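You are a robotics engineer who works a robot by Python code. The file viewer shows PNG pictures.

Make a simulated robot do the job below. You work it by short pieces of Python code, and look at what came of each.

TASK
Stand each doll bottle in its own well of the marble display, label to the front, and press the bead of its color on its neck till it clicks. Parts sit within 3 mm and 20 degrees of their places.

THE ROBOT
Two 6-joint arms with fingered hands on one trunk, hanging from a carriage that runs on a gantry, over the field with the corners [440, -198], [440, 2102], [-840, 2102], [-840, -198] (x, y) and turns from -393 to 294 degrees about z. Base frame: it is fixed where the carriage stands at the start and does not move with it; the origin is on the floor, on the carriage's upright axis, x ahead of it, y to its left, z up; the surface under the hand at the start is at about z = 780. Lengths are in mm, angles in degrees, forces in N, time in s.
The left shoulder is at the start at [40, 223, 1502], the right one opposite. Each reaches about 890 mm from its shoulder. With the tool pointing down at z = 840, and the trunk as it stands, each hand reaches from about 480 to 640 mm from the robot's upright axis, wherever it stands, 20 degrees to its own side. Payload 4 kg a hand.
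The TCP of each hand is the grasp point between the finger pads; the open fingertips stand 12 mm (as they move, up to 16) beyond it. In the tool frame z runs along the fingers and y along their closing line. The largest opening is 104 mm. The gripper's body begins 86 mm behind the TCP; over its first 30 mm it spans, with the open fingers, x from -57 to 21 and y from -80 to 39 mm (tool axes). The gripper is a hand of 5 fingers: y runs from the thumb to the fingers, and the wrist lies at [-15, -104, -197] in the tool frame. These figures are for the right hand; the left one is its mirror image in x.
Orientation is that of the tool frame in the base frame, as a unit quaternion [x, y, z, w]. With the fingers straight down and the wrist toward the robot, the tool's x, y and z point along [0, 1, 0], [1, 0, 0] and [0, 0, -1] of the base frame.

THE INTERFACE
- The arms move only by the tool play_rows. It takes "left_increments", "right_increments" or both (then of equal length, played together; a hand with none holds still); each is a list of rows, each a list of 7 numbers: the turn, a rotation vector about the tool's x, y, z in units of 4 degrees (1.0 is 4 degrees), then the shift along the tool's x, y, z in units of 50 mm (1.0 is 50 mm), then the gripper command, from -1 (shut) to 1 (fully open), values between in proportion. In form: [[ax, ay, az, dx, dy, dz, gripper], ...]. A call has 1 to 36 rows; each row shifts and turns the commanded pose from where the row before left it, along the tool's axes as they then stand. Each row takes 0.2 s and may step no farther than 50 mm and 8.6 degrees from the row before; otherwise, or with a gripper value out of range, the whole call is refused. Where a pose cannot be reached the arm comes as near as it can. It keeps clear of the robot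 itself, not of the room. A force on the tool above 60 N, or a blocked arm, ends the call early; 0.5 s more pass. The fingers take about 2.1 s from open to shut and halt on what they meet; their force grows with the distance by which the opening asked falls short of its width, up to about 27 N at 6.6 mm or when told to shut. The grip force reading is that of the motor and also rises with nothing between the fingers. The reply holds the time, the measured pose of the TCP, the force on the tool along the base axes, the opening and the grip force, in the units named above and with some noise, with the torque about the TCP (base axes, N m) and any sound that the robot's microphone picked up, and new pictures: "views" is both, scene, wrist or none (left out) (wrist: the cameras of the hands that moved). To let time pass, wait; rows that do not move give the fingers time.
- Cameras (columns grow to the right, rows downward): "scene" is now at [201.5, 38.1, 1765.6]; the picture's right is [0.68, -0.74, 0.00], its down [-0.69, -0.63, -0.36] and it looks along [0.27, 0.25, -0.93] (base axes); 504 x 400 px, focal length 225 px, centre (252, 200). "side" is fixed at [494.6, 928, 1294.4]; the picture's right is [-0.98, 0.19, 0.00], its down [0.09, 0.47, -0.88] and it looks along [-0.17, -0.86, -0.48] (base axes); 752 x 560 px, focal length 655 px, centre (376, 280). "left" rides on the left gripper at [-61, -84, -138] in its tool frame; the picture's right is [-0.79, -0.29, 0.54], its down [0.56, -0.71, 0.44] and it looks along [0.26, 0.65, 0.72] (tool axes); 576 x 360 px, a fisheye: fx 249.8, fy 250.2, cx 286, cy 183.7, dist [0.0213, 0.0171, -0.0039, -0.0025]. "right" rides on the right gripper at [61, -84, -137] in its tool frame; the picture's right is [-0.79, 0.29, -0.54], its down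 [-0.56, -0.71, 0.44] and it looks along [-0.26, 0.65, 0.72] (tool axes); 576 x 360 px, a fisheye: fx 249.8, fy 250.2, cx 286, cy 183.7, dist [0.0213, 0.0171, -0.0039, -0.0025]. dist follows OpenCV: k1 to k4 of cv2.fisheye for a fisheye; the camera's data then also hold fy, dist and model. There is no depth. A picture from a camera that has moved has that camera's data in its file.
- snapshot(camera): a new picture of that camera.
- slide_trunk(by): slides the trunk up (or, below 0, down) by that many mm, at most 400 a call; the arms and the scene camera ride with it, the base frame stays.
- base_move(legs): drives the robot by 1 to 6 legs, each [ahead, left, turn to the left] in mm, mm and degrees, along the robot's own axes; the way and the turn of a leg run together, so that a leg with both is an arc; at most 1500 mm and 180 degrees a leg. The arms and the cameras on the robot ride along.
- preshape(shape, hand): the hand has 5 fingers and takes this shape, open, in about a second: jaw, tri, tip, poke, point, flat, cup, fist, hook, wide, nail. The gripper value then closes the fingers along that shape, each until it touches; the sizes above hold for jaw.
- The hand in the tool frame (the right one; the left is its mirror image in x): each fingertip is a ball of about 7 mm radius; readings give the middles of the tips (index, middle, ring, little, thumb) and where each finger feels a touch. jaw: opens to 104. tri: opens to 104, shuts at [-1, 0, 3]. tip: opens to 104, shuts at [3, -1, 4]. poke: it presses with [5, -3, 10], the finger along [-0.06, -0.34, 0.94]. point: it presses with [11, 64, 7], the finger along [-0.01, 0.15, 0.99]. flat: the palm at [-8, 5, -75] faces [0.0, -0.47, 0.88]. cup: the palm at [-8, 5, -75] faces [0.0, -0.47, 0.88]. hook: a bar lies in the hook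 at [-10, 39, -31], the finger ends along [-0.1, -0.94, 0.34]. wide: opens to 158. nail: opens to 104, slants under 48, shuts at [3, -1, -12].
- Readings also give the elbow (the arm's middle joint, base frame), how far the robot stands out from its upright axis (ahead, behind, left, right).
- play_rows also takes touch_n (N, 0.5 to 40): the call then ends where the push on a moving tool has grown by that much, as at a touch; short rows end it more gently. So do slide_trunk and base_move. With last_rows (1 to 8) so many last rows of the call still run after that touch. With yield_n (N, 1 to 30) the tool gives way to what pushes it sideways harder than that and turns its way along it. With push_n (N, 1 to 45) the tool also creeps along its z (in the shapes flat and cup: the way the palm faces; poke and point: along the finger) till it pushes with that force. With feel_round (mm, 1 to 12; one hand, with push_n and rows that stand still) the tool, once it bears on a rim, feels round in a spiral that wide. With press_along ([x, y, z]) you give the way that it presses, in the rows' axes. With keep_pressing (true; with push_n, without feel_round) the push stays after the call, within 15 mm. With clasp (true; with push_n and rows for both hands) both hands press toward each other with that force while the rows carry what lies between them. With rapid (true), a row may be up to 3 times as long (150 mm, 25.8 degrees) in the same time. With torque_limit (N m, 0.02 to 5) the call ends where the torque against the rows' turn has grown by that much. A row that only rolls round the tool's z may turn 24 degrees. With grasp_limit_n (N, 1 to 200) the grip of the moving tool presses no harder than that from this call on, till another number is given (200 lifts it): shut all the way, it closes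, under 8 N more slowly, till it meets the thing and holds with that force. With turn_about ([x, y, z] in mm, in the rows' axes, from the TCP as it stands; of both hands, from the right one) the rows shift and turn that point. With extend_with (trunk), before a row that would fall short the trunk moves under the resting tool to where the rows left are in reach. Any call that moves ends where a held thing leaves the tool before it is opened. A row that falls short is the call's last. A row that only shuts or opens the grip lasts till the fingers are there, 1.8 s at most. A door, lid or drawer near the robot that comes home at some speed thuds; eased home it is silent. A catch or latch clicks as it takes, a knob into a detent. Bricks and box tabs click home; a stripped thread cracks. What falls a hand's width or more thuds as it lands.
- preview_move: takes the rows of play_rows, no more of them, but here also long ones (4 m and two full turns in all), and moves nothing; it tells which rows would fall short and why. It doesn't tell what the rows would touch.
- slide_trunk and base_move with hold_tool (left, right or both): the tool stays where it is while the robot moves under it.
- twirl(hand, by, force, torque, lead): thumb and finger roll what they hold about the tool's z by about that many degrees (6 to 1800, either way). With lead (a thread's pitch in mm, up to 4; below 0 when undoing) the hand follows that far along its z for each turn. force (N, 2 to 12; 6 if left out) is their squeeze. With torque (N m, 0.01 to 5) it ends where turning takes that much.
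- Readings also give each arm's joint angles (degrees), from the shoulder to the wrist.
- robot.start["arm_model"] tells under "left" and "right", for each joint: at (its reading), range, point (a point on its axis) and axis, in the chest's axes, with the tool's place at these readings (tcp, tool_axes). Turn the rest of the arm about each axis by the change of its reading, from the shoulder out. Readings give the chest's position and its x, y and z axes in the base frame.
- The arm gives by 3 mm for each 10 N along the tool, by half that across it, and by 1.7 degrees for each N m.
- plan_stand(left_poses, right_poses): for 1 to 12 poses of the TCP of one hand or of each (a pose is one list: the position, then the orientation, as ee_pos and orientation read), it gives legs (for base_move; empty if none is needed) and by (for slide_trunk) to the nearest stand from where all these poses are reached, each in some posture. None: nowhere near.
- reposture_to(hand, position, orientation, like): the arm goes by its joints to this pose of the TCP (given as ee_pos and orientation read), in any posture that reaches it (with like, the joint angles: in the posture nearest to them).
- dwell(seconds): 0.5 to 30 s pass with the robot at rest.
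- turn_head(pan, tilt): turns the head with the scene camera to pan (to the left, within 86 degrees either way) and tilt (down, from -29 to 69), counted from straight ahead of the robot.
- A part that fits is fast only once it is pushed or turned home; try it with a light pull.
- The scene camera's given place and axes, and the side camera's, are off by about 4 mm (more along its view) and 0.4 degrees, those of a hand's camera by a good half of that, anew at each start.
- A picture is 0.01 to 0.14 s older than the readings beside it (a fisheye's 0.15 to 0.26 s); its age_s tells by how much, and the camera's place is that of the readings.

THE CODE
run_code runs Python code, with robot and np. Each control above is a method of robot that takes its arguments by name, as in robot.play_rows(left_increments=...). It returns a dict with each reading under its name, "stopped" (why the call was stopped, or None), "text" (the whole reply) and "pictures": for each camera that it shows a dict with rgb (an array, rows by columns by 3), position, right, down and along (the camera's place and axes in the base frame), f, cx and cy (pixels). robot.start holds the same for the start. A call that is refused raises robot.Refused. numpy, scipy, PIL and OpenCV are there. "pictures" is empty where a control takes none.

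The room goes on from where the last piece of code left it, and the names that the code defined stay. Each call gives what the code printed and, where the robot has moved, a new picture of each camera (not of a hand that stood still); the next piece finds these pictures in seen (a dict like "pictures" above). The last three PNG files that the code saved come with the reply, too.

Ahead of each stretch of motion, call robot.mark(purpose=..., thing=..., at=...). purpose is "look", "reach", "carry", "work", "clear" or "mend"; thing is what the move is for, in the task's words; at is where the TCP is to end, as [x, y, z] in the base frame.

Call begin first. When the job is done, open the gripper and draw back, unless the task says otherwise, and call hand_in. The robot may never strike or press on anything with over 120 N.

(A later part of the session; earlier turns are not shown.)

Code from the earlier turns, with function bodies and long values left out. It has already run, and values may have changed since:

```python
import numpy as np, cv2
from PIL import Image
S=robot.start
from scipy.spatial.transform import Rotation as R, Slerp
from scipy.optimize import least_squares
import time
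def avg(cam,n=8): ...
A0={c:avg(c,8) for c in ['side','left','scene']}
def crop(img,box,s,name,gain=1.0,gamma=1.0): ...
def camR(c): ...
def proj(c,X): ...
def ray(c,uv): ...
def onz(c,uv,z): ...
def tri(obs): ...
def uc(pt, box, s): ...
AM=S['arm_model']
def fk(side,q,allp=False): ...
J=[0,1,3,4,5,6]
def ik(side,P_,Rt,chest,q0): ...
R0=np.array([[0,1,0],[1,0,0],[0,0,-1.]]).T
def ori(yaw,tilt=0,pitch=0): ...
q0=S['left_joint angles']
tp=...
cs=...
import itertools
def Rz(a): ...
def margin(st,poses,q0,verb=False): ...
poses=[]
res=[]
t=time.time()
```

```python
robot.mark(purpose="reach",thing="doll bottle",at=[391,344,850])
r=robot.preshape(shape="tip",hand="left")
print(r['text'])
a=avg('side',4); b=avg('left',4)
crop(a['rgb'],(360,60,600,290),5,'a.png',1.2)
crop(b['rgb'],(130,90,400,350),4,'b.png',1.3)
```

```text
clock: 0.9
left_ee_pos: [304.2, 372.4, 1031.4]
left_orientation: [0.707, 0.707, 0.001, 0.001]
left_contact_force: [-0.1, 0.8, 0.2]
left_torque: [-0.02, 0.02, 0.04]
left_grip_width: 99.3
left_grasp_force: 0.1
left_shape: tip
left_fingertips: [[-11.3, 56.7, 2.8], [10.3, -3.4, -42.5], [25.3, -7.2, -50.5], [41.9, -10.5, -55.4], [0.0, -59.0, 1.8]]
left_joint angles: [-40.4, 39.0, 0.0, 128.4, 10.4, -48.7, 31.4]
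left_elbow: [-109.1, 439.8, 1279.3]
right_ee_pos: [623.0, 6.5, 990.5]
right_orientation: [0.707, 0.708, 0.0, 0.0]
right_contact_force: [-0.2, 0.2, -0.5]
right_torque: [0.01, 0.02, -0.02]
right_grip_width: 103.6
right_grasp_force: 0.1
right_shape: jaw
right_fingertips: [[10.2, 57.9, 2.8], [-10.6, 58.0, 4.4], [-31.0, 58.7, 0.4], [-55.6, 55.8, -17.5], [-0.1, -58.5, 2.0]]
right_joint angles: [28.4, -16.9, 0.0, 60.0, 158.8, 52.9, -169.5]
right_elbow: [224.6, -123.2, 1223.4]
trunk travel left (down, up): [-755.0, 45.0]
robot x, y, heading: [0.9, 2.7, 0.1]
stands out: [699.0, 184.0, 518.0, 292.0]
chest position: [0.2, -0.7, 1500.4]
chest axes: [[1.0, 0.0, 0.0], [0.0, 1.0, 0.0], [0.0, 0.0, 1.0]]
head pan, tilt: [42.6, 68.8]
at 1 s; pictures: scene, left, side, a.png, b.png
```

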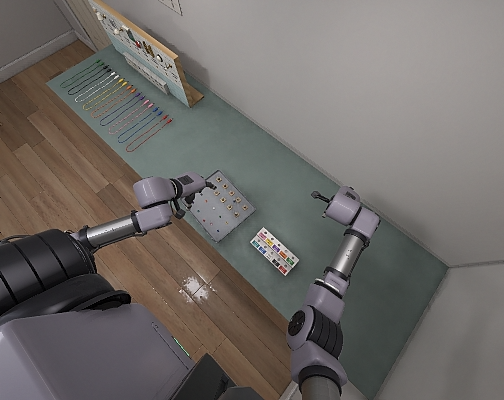

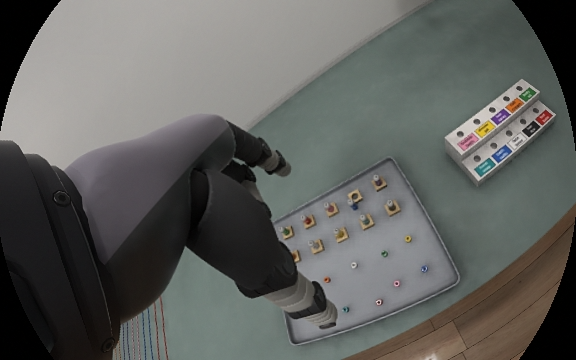

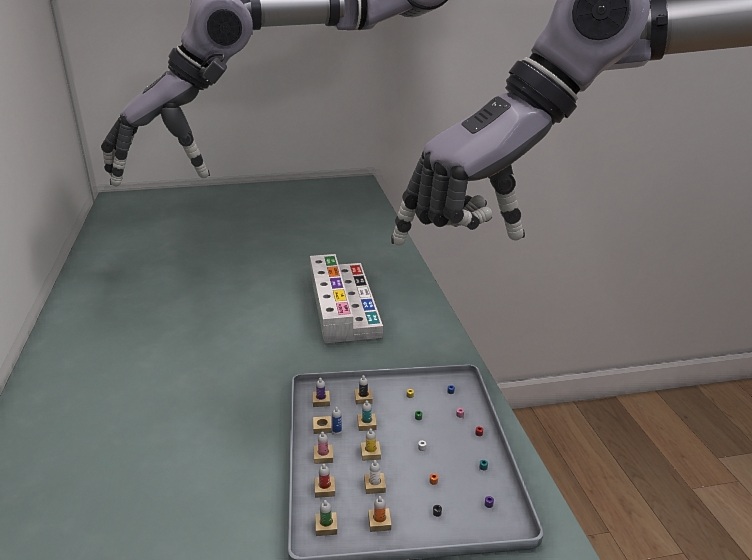

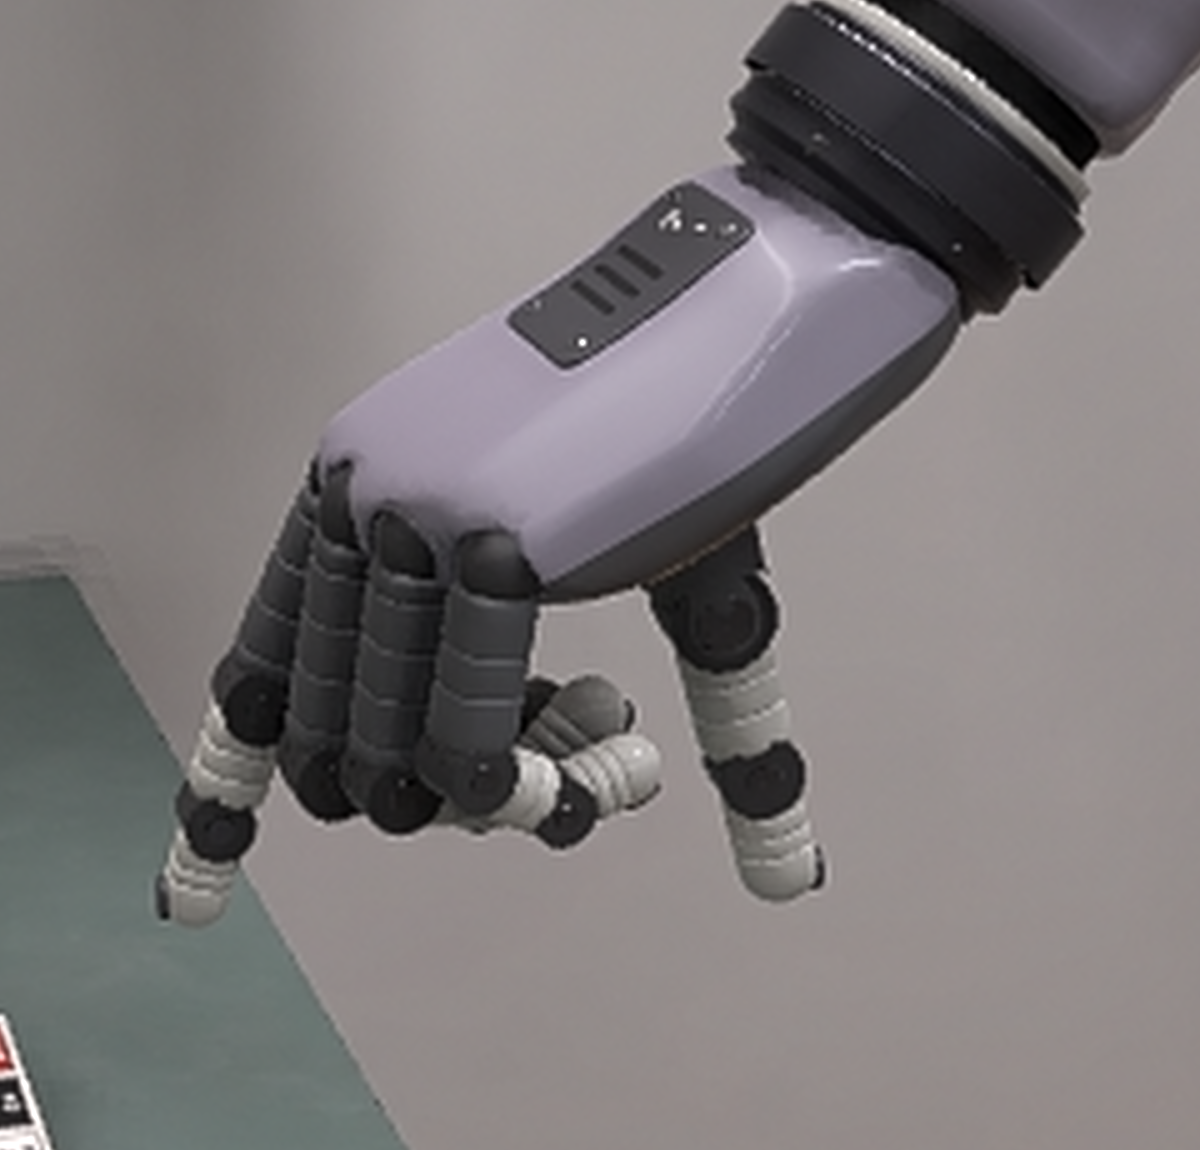

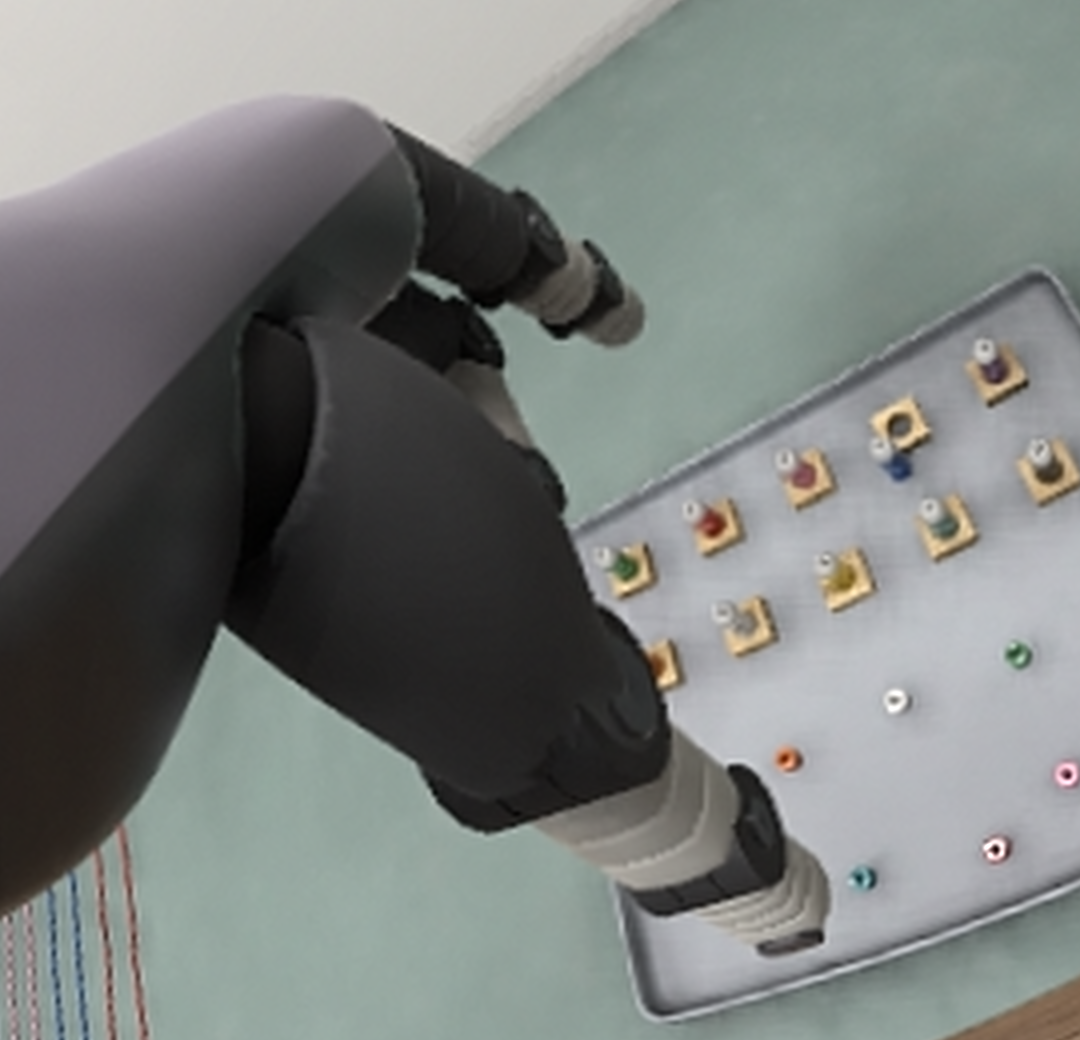

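```python
def pinchR(d):
    y=np.array(d,float); y/=np.linalg.norm(y); z=np.array([0,0,1.]); z-=y*(z@y); z/=np.linalg.norm(z); return np.c_[np.cross(y,z),y,z]
RP=pinchR([-6.5,25,1])
def pori(yaw,tilt=0): return ori(yaw,tilt)@RP.T
print(pori(-90,20)@np.array([-61,-84,-138]))
poses=[]
for p in [(457,481,808),(405,486,808),(387,296,808)]:
    for y in (-65,-120): poses.append((p,pori(y,18)))
for tl in (0,18):
    for p in [(278,304,790),(285,490,790)]:
        poses.append((p,pori(-90,tl)))
    for p in [(405,-11,870),(363,-12,815),(366,139,860)]:
        poses.append((p,pori(-90,tl)))
res=[]
for bx,by,h,cz in itertools.product((-100,-50,0,50),(-40,0,40,80),(0,-10,-20,-30),(1380,1420,1460)):
    res.append((margin((bx,by,h,cz),poses,[10,10,0,70,40,-80,-95]),(bx,by,h,cz)))
res.sort(reverse=True)
for r in res[:15]: print(r)
margin(res[0][1],poses,[10,10,0,70,40,-80,-95],True)
```

```text
[-121.63   71.24   99.76]
(np.float64(0.09601330799269611), (0, 40, -20, 1420))
(np.float64(-2.3745216054046487), (50, 80, -30, 1460))
(np.float64(-4.176047150158458), (-50, 80, -30, 1420))
(np.float64(-7.220399240251201), (0, 40, -20, 1380))
(np.float64(-8.060244660864857), (-50, 80, -20, 1380))
(np.float64(-8.614639231824903), (-50, 40, -20, 1380))
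(np.float64(-9.543412662931777), (50, 0, -20, 1420))
(np.float64(-9.712439370146681), (0, 80, -30, 1460))
(np.float64(-9.750837778614745), (50, 40, -20, 1460))
(np.float64(-10.805180574531942), (-50, 80, -20, 1420))
(np.float64(-10.825948970235789), (0, 80, -20, 1460))
(np.float64(-11.53744593943379), (50, -40, -10, 1380))
(np.float64(-12.302985319757461), (0, 0, -10, 1380))
(np.float64(-12.313413795739896), (50, 40, -20, 1420))
(np.float64(-12.432559993661082), (0, 40, -30, 1420))
    (457, 481, 808) [ -31.   54.   77.  125.  -21. -105.] 0.0
    (457, 481, 808) [  11.   46.   30.   96.  -85. -151.] 0.0
    (405, 486, 808) [ -40.   58.   78.  152.  -19. -127.] 0.0
    (405, 486, 808) [ -11.   51.   51.  111.  -77. -146.] 0.0
    (387, 296, 808) [-37.  24. 105.  34. -21. -41.] 0.0
    (387, 296, 808) [ -24.   40.   93.   91.  -58. -114.] 0.0
    (278, 304, 790) [-42.  37. 105.  75. -40. -74.] 0.0
    (285, 490, 790) [ -41.   56.   74.  127.  -47. -117.] 0.0
    (405, -11, 870) [ -6. -16. 103.  18. -77. -61.] 0.0
    (363, -12, 815) [-11. -17.  98.  19. -68. -66.] 0.0
    (366, 139, 860) [-21.  11. 116.  42. -70. -55.] 0.0
    (278, 304, 790) [-48.  35. 106.  84. -23. -98.] 0.0
    (285, 490, 790) [ -46.   55.   71.  152.  -43. -152.] 0.0
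    (405, -11, 870) [-15. -22. 108.  15. -61. -77.] 0.0
    (363, -12, 815) [-19. -22. 102.  18. -51. -83.] 0.0
    (366, 139, 860) [-30.   6. 119.  37. -53. -70.] 0.0
at 1 s; pictures: none, as the robot has not moved
```

```python
poses=[]
for p in [(457,481,808),(405,486,808),(387,296,808)]:
    for y in (-65,-115): poses.append((p,pori(y,10)))
for p in [(278,304,790),(285,490,790)]:
    poses.append((p,pori(-90,10)))
for p in [(405,-11,870),(363,-12,815),(366,139,860)]:
    poses.append((p,pori(-90,10)))
res=[]
for bx,by,h,cz in itertools.product((-80,-40,0,40),(-40,0,40,80),(0,-10,-15,-20,-25),(1380,1410,1440)):
    res.append((margin((bx,by,h,cz),poses,[10,10,0,70,40,-80,-95]),(bx,by,h,cz)))
res.sort(reverse=True)
for r in res[:15]: print(r)
margin(res[0][1],poses,[10,10,0,70,40,-80,-95],True);print()
margin(res[1][1],poses,[10,10,0,70,40,-80,-95],True)
```

```text
(np.float64(7.162003419788542), (-80, 80, -25, 1380))
(np.float64(5.02677504380085), (40, 0, -20, 1410))
(np.float64(4.64930479071081), (-40, 80, -25, 1410))
(np.float64(4.39251635614163), (-40, 40, -20, 1380))
(np.float64(3.815694188394123), (0, 0, -20, 1380))
(np.float64(2.9765816577881847), (-80, 80, -20, 1380))
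(np.float64(2.9082982764601937), (0, 0, -15, 1380))
(np.float64(2.6368235200982078), (0, 80, -25, 1440))
(np.float64(2.459295763700405), (0, 40, -20, 1410))
(np.float64(2.398763739637909), (40, 40, -25, 1440))
(np.float64(1.2974119569266098), (40, 0, -15, 1410))
(np.float64(1.0212298191318083), (-40, 80, -20, 1410))
(np.float64(0.8265543845214759), (40, 40, -20, 1440))
(np.float64(0.7857907332678176), (-40, 80, -25, 1380))
(np.float64(0.3596572542815039), (-40, 40, -15, 1380))
    (457, 481, 808) [-27.  59.  80. 107. -25. -73.] 0.0
    (457, 481, 808) [   9.   50.   43.   96.  -82. -127.] 0.0
    (405, 486, 808) [-40.  65.  86. 129. -16. -88.] 0.0
    (405, 486, 808) [ -11.   56.   61.  110.  -72. -123.] 0.0
    (387, 296, 808) [-30.  31. 107.  35. -33. -24.] 0.0
    (387, 296, 808) [-17.  43.  95.  84. -62. -91.] 0.0
    (278, 304, 790) [-43.  39. 112.  65. -30. -64.] 0.0
    (285, 490, 790) [ -50.   66.   81.  153.  -34. -133.] 0.0
    (405, -11, 870) [  1. -14. 102.  15. -72. -58.] 0.0
    (363, -12, 815) [ -5. -16.  98.  15. -63. -63.] 0.0
    (366, 139, 860) [-17.  12. 117.  36. -66. -52.] 0.0

    (457, 481, 808) [ -35.   60.   71.  140.  -30. -110.] 0.0
    (457, 481, 808) [  -2.   51.   42.  103.  -82. -139.] 0.0
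    (405, 486, 808) [ -45.   63.   72.  159.  -29. -126.] 0.0
    (405, 486, 808) [ -19.   56.   55.  115.  -74. -139.] 0.0
    (387, 296, 808) [-46.  35. 108.  46. -18. -37.] 0.0
    (387, 296, 808) [ -32.   48.   98.   94.  -53. -105.] 0.0
    (278, 304, 790) [-55.  44. 107.  96. -22. -98.] 0.0
    (285, 490, 790) [ -49.   58.   67.  152.  -48. -147.] 0.0
    (405, -11, 870) [-19. -17. 116.  18. -71. -71.] 0.0
    (363, -12, 815) [-24. -18. 110.  21. -60. -77.] 0.0
    (366, 139, 860) [-37.  16. 124.  43. -54. -60.] 0.0
at 1 s; pictures: none, as the robot has not moved
```

```python
def pose(r,h='left'): return np.array(r[h+'_ee_pos'],float),R.from_quat(r[h+'_orientation']).as_matrix()
p_,R_=pose(r)
def on_tool_x(c,uv,x,p_,R_):
    o=R_.T@(c['position']-p_); d=R_.T@ray(c,uv); return o+d*(x-o[0])/d[0]
for n,pt,x in [('idx tip',(195,893),-11.3),('idx dip',(217,822),-11),('idx pip',(250,700),-11),('mid pip',(325,780),10),('ring pip',(390,790),29),('lit pip',(470,770),47),('lit dip',(562,812),44),('lit tip',(628,765),41.9),('ring tip',(595,712),25.3),('th tip',(775,865),0),('th ip',(757,775),0),('th mcp',(715,615),0)]:
    print(n,on_tool_x(a,uc(pt,(360,60),5),x,p_,R_))
from scipy.optimize import minimize
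def obj(st):
    bx,by,h,cz=st; Rb=Rz(h); ms=[]; rg=np.array(AM['left']['range'])[J]
    for p,Rt in poses:
        q,e=ik('left',Rb.T@(np.array(p,float)-[bx,by,cz]),Rb.T@Rt,np.zeros(3),[-10,30,0,80,70,-60,-85])
        ms.append(min((q[J]-rg[:,0]).min(),(rg[:,1]-q[J]).min(),q[3]-30,-q[5]-12)-e)
    return -min(ms)
x0=np.array([-80,80,-25,1380.])
o=minimize(obj,x0,method='Nelder-Mead',options=dict(initial_simplex=[x0,x0+[-40,0,0,0],x0+[0,30,0,0],x0+[0,0,5,0],x0+[0,0,0,-30]],maxfev=150))
print(o.x,o.fun)
margin(o.x,poses,[-10,30,0,80,70,-60,-85],True)
```

```text
Traceback (most recent call last):
  File "code10", line 3, in <module>
    p_,R_=pose(r)
          ~~~~^^^
  File "code10", line 2, in pose
    def pose(r,h='left'): return np.array(r[h+'_ee_pos'],float),R.from_quat(r[h+'_orientation']).as_matrix()
                                          ~^^^^^^^^^^^^^
TypeError: tuple indices must be integers or slices, not str
at 1 s; pictures: none, as the robot has not moved
```

```python
p_,R_=pose(S)
def on_tool_x(c,uv,x,p_,R_):
    o=R_.T@(c['position']-p_); d=R_.T@ray(c,uv); return o+d*(x-o[0])/d[0]
for n,pt,x in [('idx tip',(195,893),-11.3),('idx dip',(217,822),-11),('idx pip',(250,700),-11),('mid pip',(325,780),10),('ring pip',(390,790),29),('lit pip',(470,770),47),('lit dip',(562,812),44),('lit tip',(628,765),41.9),('ring tip',(595,712),25.3),('th tip',(775,865),0),('th ip',(757,775),0),('th mcp',(715,615),0)]:
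    print(n,on_tool_x(a,uc(pt,(360,60),5),x,p_,R_))
from scipy.optimize import minimize
def obj(st):
    bx,by,h,cz=st; Rb=Rz(h); ms=[]; rg=np.array(AM['left']['range'])[J]
    for p,Rt in poses:
        q,e=ik('left',Rb.T@(np.array(p,float)-[bx,by,cz]),Rb.T@Rt,np.zeros(3),[-10,30,0,80,70,-60,-85])
        ms.append(min((q[J]-rg[:,0]).min(),(rg[:,1]-q[J]).min(),q[3]-30,-q[5]-12)-e)
    return -min(ms)
x0=np.array([-80,80,-25,1380.])
o=minimize(obj,x0,method='Nelder-Mead',options=dict(initial_simplex=[x0,x0+[-40,0,0,0],x0+[0,30,0,0],x0+[0,0,5,0],x0+[0,0,0,-30]],maxfev=150))
print(o.x,o.fun)
margin(o.x,poses,[-10,30,0,80,70,-60,-85],True)
```

```text
idx tip [-11.3   56.06   5.29]
idx dip [-11.    52.06  -9.58]
idx pip [-11.    46.19 -34.28]
mid pip [ 10.    36.72 -25.78]
ring pip [ 29.    29.85 -31.12]
lit pip [ 47.    20.98 -41.68]
lit dip [ 44.     2.33 -30.94]
lit tip [ 41.9  -10.15 -38.14]
ring tip [ 25.3   -9.39 -41.84]
th tip [  0.   -59.19   4.02]
th ip [  0.   -53.32 -15.66]
th mcp [  0.   -41.33 -49.29]
[ -56.42   48.74  -23.75 1381.71] -8.061710210439584
    (457, 481, 808) [-29.  61.  77. 120. -26. -86.] 0.0
    (457, 481, 808) [   9.   51.   38.   96.  -84. -132.] 0.0
    (405, 486, 808) [ -41.   67.   80.  147.  -20. -106.] 0.0
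    (405, 486, 808) [ -12.   57.   57.  112.  -74. -128.] 0.0
    (387, 296, 808) [-35.  35. 108.  38. -28. -25.] 0.0
    (387, 296, 808) [-21.  46.  95.  89. -59. -95.] 0.0
    (278, 304, 790) [-48.  44. 112.  73. -25. -70.] 0.0
    (285, 490, 790) [ -51.   65.   76.  156.  -39. -138.] 0.0
    (405, -11, 870) [ -4. -13. 108.  17. -73. -60.] 0.0
    (363, -12, 815) [-10. -15. 103.  17. -64. -65.] 0.0
    (366, 139, 860) [-22.  16. 120.  40. -62. -52.] 0.0
at 1 s; pictures: none, as the robot has not moved
```

```python
A1={'left':b}
robot.mark(purpose="reach",thing="red doll bottle",at=[365,278,911])
r=robot.base_move(legs=[[-74,43,-24]])
print(r['text'])
B0=avg('left',4); B0r=r
r=robot.slide_trunk(by=-118)
print(r['text'])
B1=avg('left',6); B1r=r
crop(B1['rgb'],(200,60,576,360),3,'a.png',1.3)
```

```text
clock: 2.7
left_ee_pos: [363.6, 277.2, 1032.0]
left_orientation: [0.835, 0.549, 0.0, 0.001]
left_contact_force: [0.0, 0.2, 0.2]
left_torque: [0.03, 0.01, -0.03]
left_grip_width: 103.8
left_grasp_force: 0.0
left_shape: tip
left_fingertips: [[-10.9, 57.2, 3.1], [10.2, -3.0, -46.7], [25.7, -7.4, -54.2], [42.6, -10.7, -63.0], [-0.2, -60.7, 1.9]]
left_joint angles: [-40.4, 39.0, 0.0, 128.4, 10.5, -48.7, 31.4]
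left_elbow: [7.9, 502.5, 1279.9]
right_ee_pos: [510.2, -186.0, 990.4]
right_orientation: [0.836, 0.549, 0.0, 0.0]
right_contact_force: [-0.8, -1.2, 0.1]
right_torque: [0.0, 0.03, 0.0]
right_grip_width: 103.6
right_grasp_force: 0.2
right_shape: jaw
right_fingertips: [[10.2, 57.9, 2.8], [-10.6, 58.0, 4.4], [-31.0, 58.7, 0.4], [-55.6, 55.8, -17.5], [-0.1, -58.5, 2.0]]
right_joint angles: [28.4, -16.9, 0.0, 60.0, 158.9, 52.9, -169.5]
right_elbow: [92.4, -146.1, 1224.8]
trunk travel left (down, up): [-755.0, 45.0]
robot x, y, heading: [-61.6, 52.4, -23.4]
stands out: [699.0, 184.0, 518.0, 292.0]
chest position: [-63.3, 56.2, 1500.3]
chest axes: [[0.9177, -0.3974, 0.0], [0.3974, 0.9177, 0.0001], [0.0, 0.0, 1.0]]
head pan, tilt: [42.6, 68.8]
clock: 4.7
left_ee_pos: [363.6, 276.6, 914.4]
left_orientation: [0.835, 0.549, 0.0, 0.001]
left_contact_force: [-0.2, 0.2, -0.5]
left_torque: [-0.02, 0.02, 0.03]
left_grip_width: 103.8
left_grasp_force: 0.1
left_shape: tip
left_fingertips: [[-10.9, 57.2, 3.1], [10.2, -3.0, -46.7], [25.7, -7.4, -54.2], [42.6, -10.7, -63.0], [-0.2, -60.7, 1.9]]
left_joint angles: [-40.3, 39.0, 0.0, 128.5, 10.5, -48.8, 31.4]
left_elbow: [9.9, 505.0, 1158.5]
right_ee_pos: [508.6, -187.3, 873.1]
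right_orientation: [0.836, 0.549, 0.0, 0.0]
right_contact_force: [-0.1, 0.2, 0.1]
right_torque: [-0.02, -0.03, 0.0]
right_grip_width: 103.6
right_grasp_force: 0.1
right_shape: jaw
right_fingertips: [[10.2, 57.9, 2.8], [-10.6, 58.0, 4.4], [-31.0, 58.7, 0.4], [-55.6, 55.8, -17.5], [-0.1, -58.5, 2.0]]
right_joint angles: [28.4, -16.9, 0.0, 60.1, 158.9, 53.0, -169.5]
right_elbow: [94.6, -146.8, 1109.2]
trunk travel left (down, up): [-637.0, 163.0]
robot x, y, heading: [-61.8, 52.6, -23.4]
stands out: [699.0, 184.0, 518.0, 292.0]
chest position: [-64.4, 57.2, 1383.6]
chest axes: [[0.9175, -0.3978, 0.0], [0.3978, 0.9175, -0.0001], [0.0, 0.0001, 1.0]]
head pan, tilt: [42.6, 68.8]
at 5 s; pictures: scene, right, left, side, a.png
```

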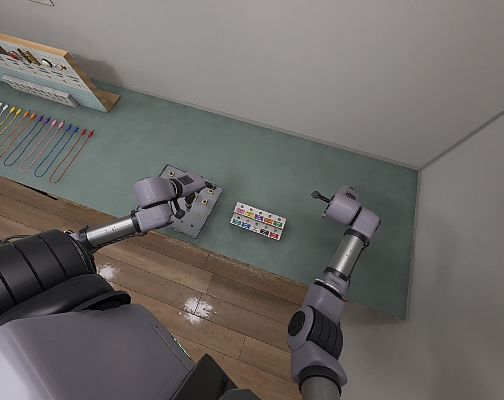

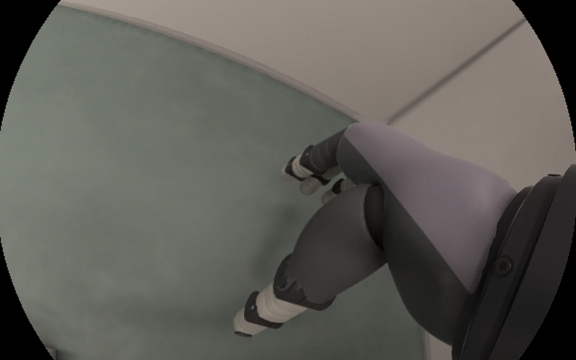

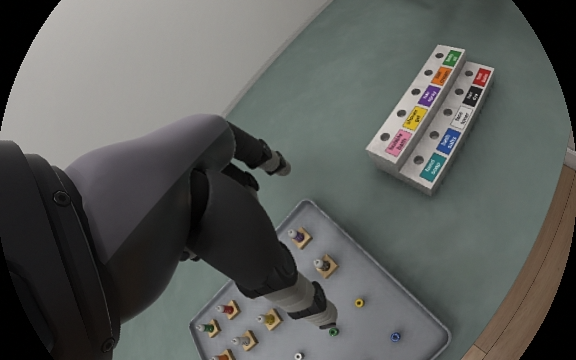

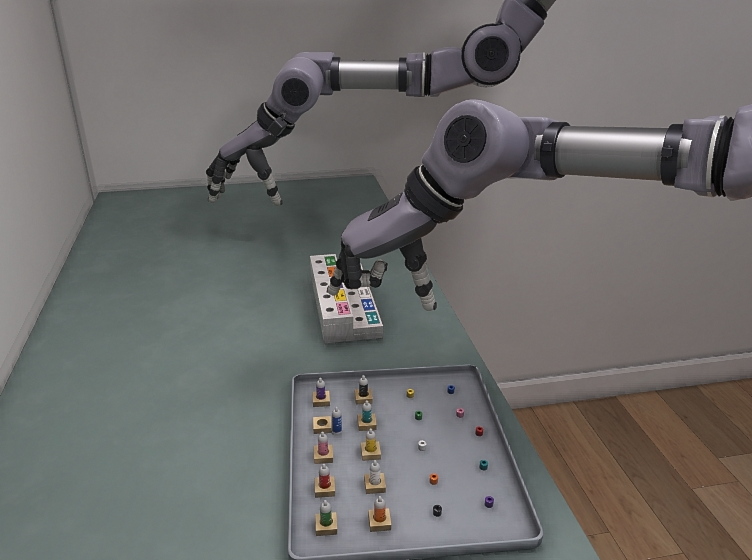

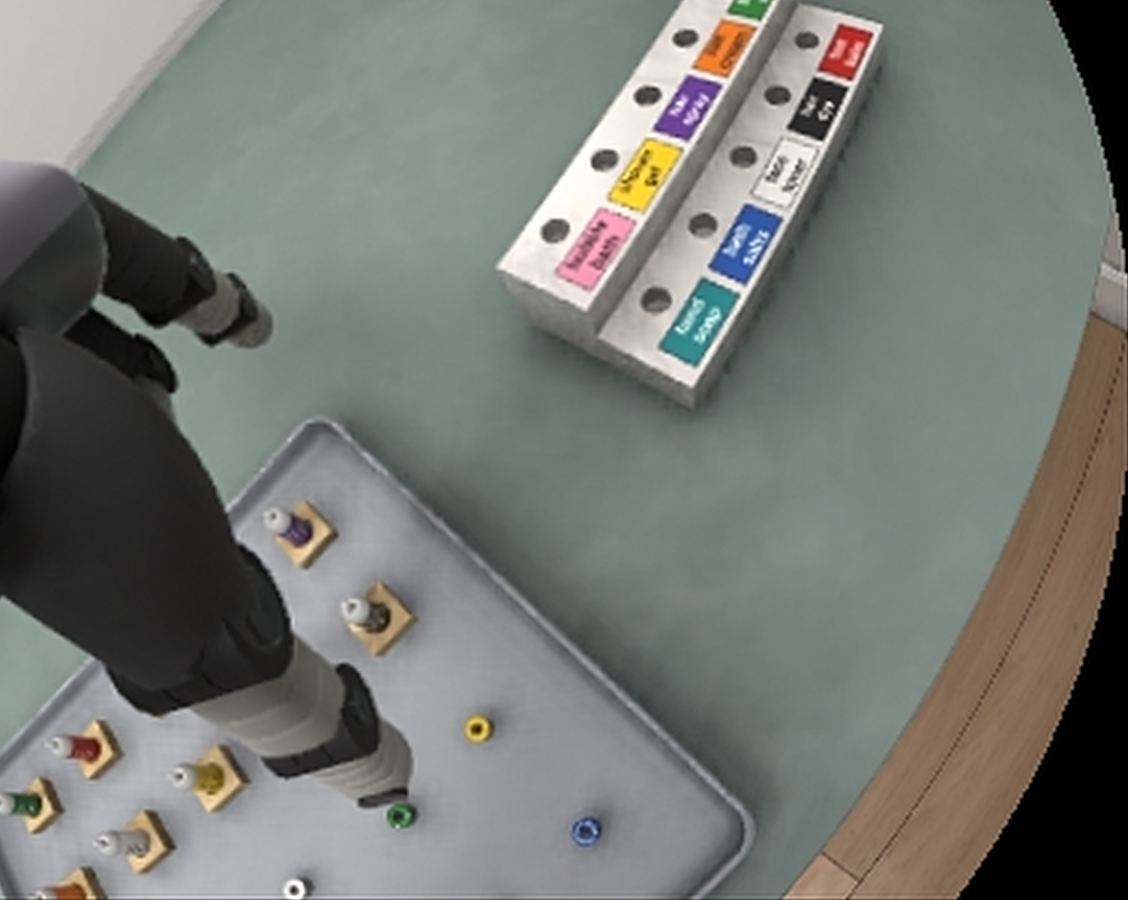

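```python
st={'r':r}
LOG=[]
def gval(w): return float(np.clip(w/52-1,-1,1))
G={'w':104.}
PC=np.array([-3.,-1,4])
# camera mount (nominal), gives a finer tool orientation than the rounded quaternion
def cur(): return pose(st['r'])
def mkrows(ps,Rs,ws,p0=None,R0_=None):
    if p0 is None: p0,R0_=cur()
    rows=[]
    for p,Rm,w in zip(ps,Rs,ws):
        rv=R.from_matrix(R0_.T@Rm).as_rotvec(degrees=True); d=R0_.T@(p-p0)
        rows.append([*(rv/4).tolist(),*(d/50).tolist(),gval(w)]); p0,R0_=p,Rm
    return rows
def plan(way,Rend,w=None,step=32.,ang=7.,pc=None,rot=(0,1),wsp=(0,1),rnd=12.,nmin=1,ease=0.6):
    """way: points for the pinch centre; corners are rounded; turn and opening change on the way"""
    pc=PC if pc is None else pc
    p0,Rs=cur(); pts=[p0+Rs@pc]+[np.array(x,float) for x in way]
    dense=[pts[0]]
    for i in range(1,len(pts)-1):
        a_,b_,c_=pts[i-1:i+2]; la,lc=np.linalg.norm(a_-b_),np.linalg.norm(c_-b_)
        u=b_+(a_-b_)/la*min(rnd,la*.45); v=b_+(c_-b_)/lc*min(rnd*2 if lc>100 else rnd,lc*.45)
        for t in np.linspace(0,1,9): dense.append((1-t)**2*u+2*t*(1-t)*b_+t*t*v)
    dense.append(pts[-1]); dense=np.array(dense)
    s=np.r_[0,np.cumsum(np.linalg.norm(np.diff(dense,axis=0),axis=1))]; L=max(s[-1],1e-6); s=s/L
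    rv=R.from_matrix(Rs.T@Rend).as_rotvec()
    w0=G['w']; w=w0 if w is None else w
    for n in range(nmin,37):
        t=np.arange(1,n+1)/n; u=(1-ease)*t+ease*(3*t*t-2*t**3)
        c=np.stack([np.interp(u,s,dense[:,k]) for k in range(3)],1) if L>1e-3 else np.tile(pts[-1],(n,1))
        f=np.clip((u-rot[0])/(rot[1]-rot[0]),0,1)
        RR=[Rs@R.from_rotvec(rv*k).as_matrix() for k in f]
        ps=[ci-Ri@pc for ci,Ri in zip(c,RR)]
        ws=w0+(w-w0)*np.clip((u-wsp[0])/(wsp[1]-wsp[0]),0,1)
        rows=mkrows(ps,RR,ws); A_=np.array(rows)
        if np.linalg.norm(A_[:,3:6],axis=1).max()*50<=step and np.linalg.norm(A_[:,:3],axis=1).max()*4<=ang: break
    return rows
def brief(r):
    p,Rm=pose(r); ft=np.array(r['left_fingertips'])
    ex=[l for l in r['text'].split('\n') if not l.startswith(('left_ee','left_ori','left_contact_force:','left_torque','left_grip_w','left_grasp','left_shape','left_fingertips','left_joint','left_elbow','right_','trunk','robot x','stands','chest','head','clock'))]
    print('t',r['clock'],'pinch',p+Rm@PC,'F',r['left_contact_force'],'w',r['left_grip_width'],'gf',r['left_grasp_force'],'idx',ft[0],'th',ft[4],'stop',r['stopped'],ex)
def play(rows,quiet=False,**kw):
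    r=robot.play_rows(left_increments=rows,**kw); st['r']=r; G['w']=(rows[-1][6]+1)*52; LOG.append((rows,kw,r))
    if not quiet: brief(r)
    return r
def mark(purpose,thing,pt,Rm):
    robot.mark(purpose=purpose,thing=thing,at=[round(float(v),1) for v in np.array(pt,float)-Rm@PC])
VIEWS=[]
def look(n=4,cam='left'):
    c=avg(cam,n); c['state']=st['r']; c['name']=cam; VIEWS.append(c); return c
Rg=pori(-90,10)
rows=plan([(452,434,838)],Rg,w=22,wsp=(0,.8))
print(len(rows)); print(robot.preview_move(left_increments=rows)['text'])
```

```text
10
every row is in reach
left fingertips at the last pose, as now bent (base frame): [[458.0, 375.0, 842.0], [455.0, 441.0, 889.0], [468.0, 449.0, 900.0], [481.0, 457.0, 909.0], [440.0, 492.0, 835.0]]
at 5 s; pictures: scene, side
```

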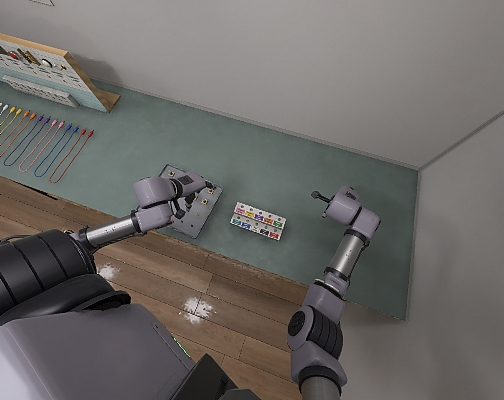

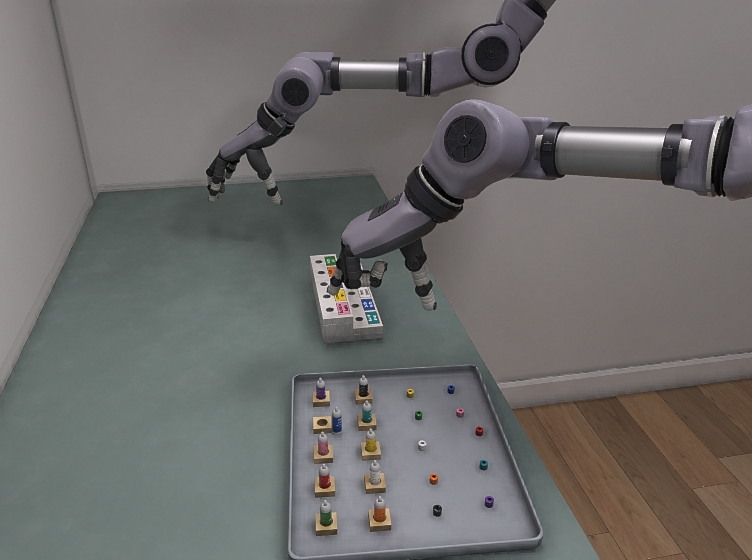

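```python
mark("reach","red doll bottle",(452,434,838),Rg)
r=play(rows)
print(r['left_joint angles'],r['left_ee_pos'],np.array([452,434,838])-Rg@PC,R.from_matrix(pose(r)[1]@Rg.T).as_rotvec(degrees=True))
c1=look(8); s1=look(8,'side')
crop(c1['rgb'],(250,130,460,330),6,'a.png',1.3)
crop(s1['rgb'],(280,380,420,550),7,'b.png',1.3)
```

```text
t 7.2 pinch [451.59 434.15 837.41] F [-0.9, -0.3, -0.3] w 22.4 gf 0.1 idx [-7.6 12.   2.4] th [ -0.1 -16.4   2.7] stop None ["left joints allow a turn about the tool's z of: [110.0, -30.0]"]
[-22.5, 62.0, 0.0, 79.8, 114.9, -45.0, -95.5] [454.0, 434.1, 841.9] [454.41 433.94 842.49] [-0.1  -0.01  0.03]
at 7 s; pictures: scene, left, side, a.png, b.png
```

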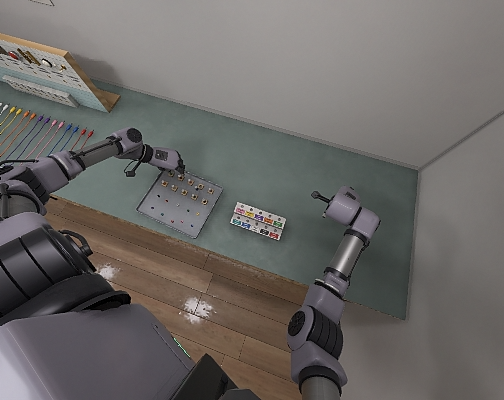

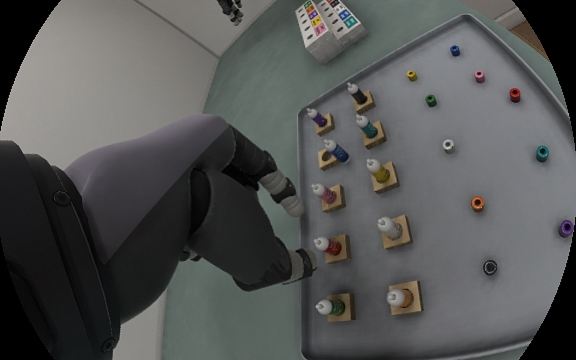

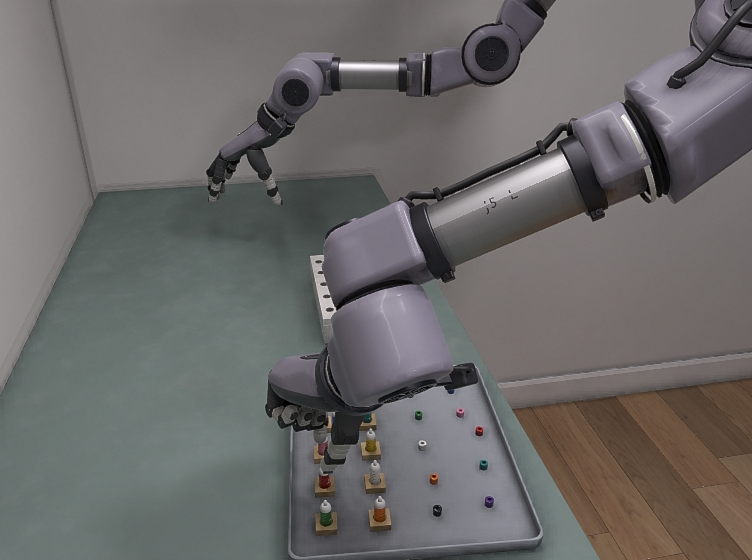

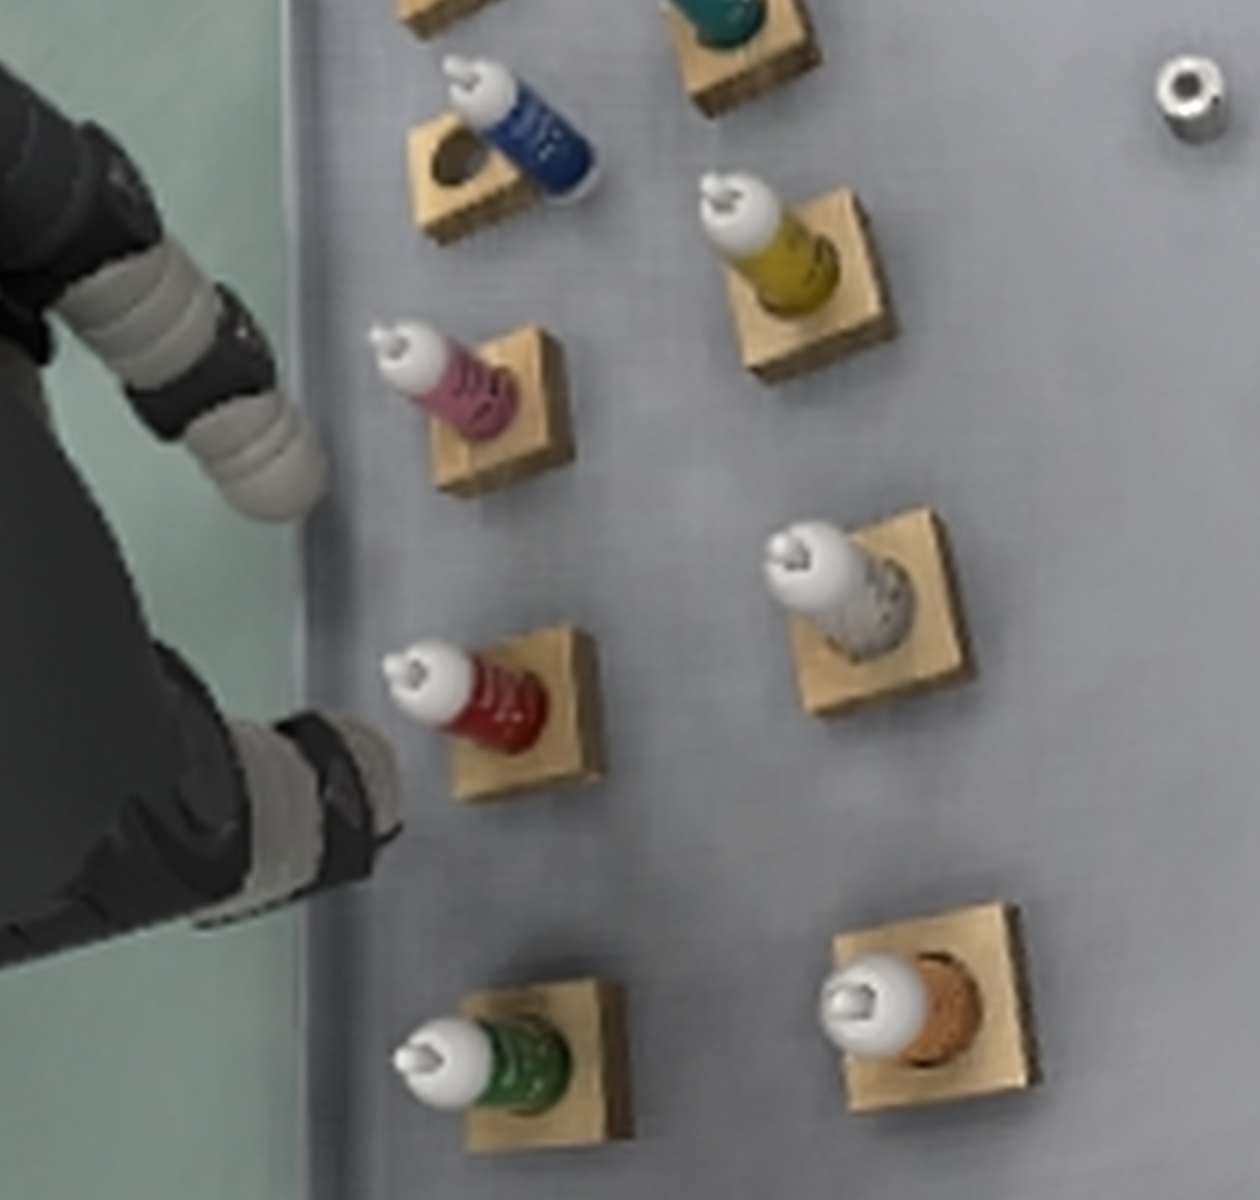

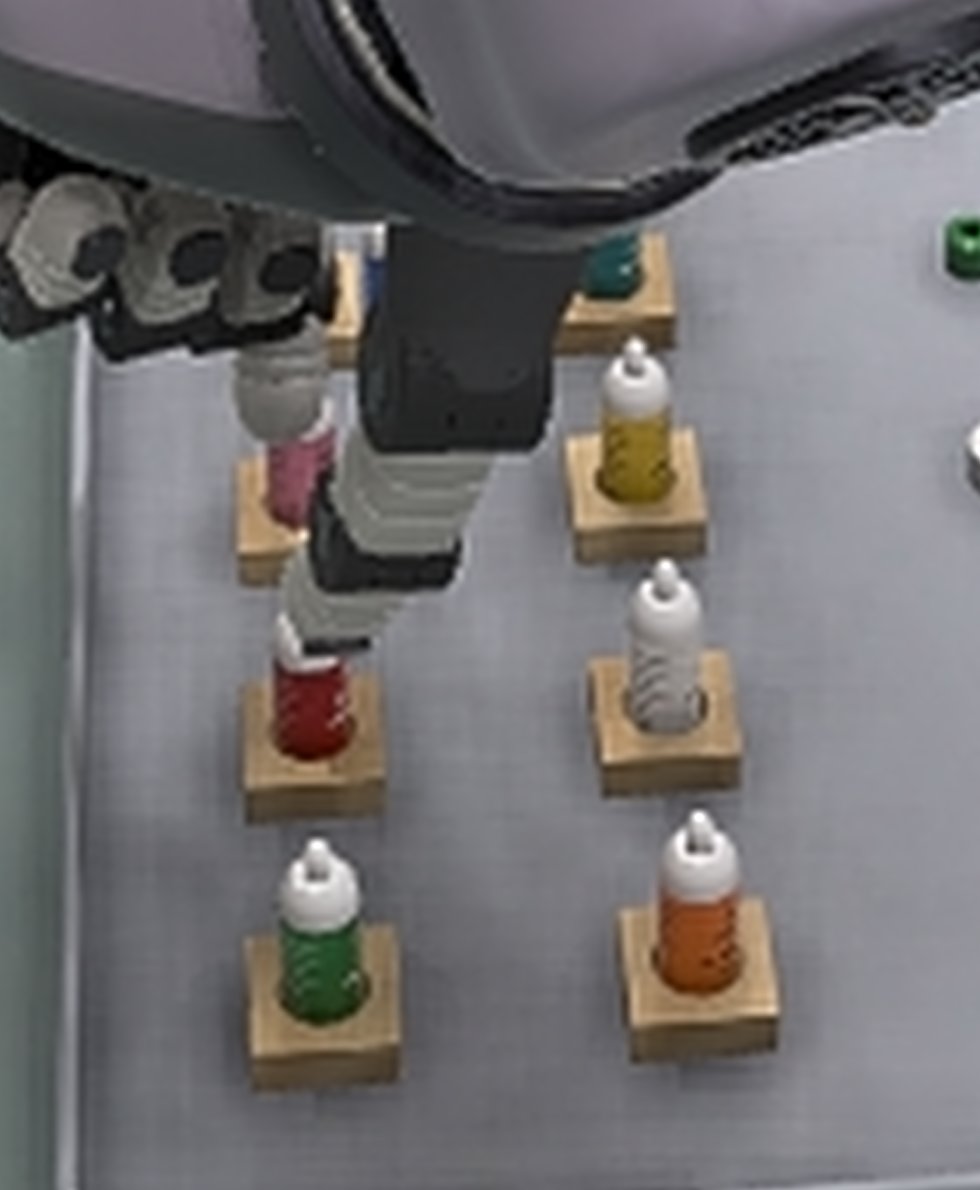

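```python
from scipy.ndimage import map_coordinates, gaussian_filter, spline_filter
def samp(c,uv):
    if 'spl' not in c: c['spl']=[spline_filter(np.asarray(c['rgb'],float)[...,k],3) for k in range(3)]
    uv=np.asarray(uv); sh=uv.shape[:-1]; u=uv.reshape(-1,2)
    return np.stack([map_coordinates(c['spl'][k],[u[:,1],u[:,0]],order=3,prefilter=False,mode='nearest') for k in range(3)],-1).reshape(*sh,3)
def rect(c,X0,hx,hy,res=0.2):
    # picture: up = +x, left = +y
    xs=np.arange(hx,-hx-1e-6,-res); ys=np.arange(hy,-hy-1e-6,-res)
    X,Y=np.meshgrid(xs,ys,indexing='ij'); Pn=np.stack([X+X0[0],Y+X0[1],np.full_like(X,X0[2])],-1)
    return samp(c,proj(c,Pn.reshape(-1,3)).reshape(*X.shape,2))
def save(im,name,gain=1.):
    Image.fromarray(np.clip(np.asarray(im)*gain,0,255).astype(np.uint8)).save(name)
ims=[rect(c,(365,64,801.5),40,105,0.2) for c in (A0['left'],B1,A0['side'])]
save(np.vstack(ims),'a.png',1.2)
r=robot.dwell(seconds=0.5); st['r']=r; brief(r); print(r['left_ee_pos'],r['left_fingertips'])
c2=look(4)
print(c2['position'],c1['position'],np.abs(c2['rgb']-c1['rgb']).mean())
crop(c2['rgb'],(250,160,380,300),6,'b.png',1.3)
```

```text
t 7.7 pinch [451.48 434.15 837.51] F [-0.4, 0.3, 0.6] w 22.2 gf 0.0 idx [-6.  17.9  4.4] th [ -0.9 -19.6   2.7] stop None ['left_mean force: [0.02, -0.3, 0.14]']
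[453.9, 434.1, 842.0] [[-6.0, 17.9, 4.4], [10.9, -4.1, -47.6], [25.3, -6.9, -55.2], [42.6, -10.7, -63.0], [-0.9, -19.6, 2.7]]
[351.3 505.3 960.4] [352.3 506.4 961.8] 5.237717214827675
at 8 s; pictures: scene, side, a.png, b.png
```

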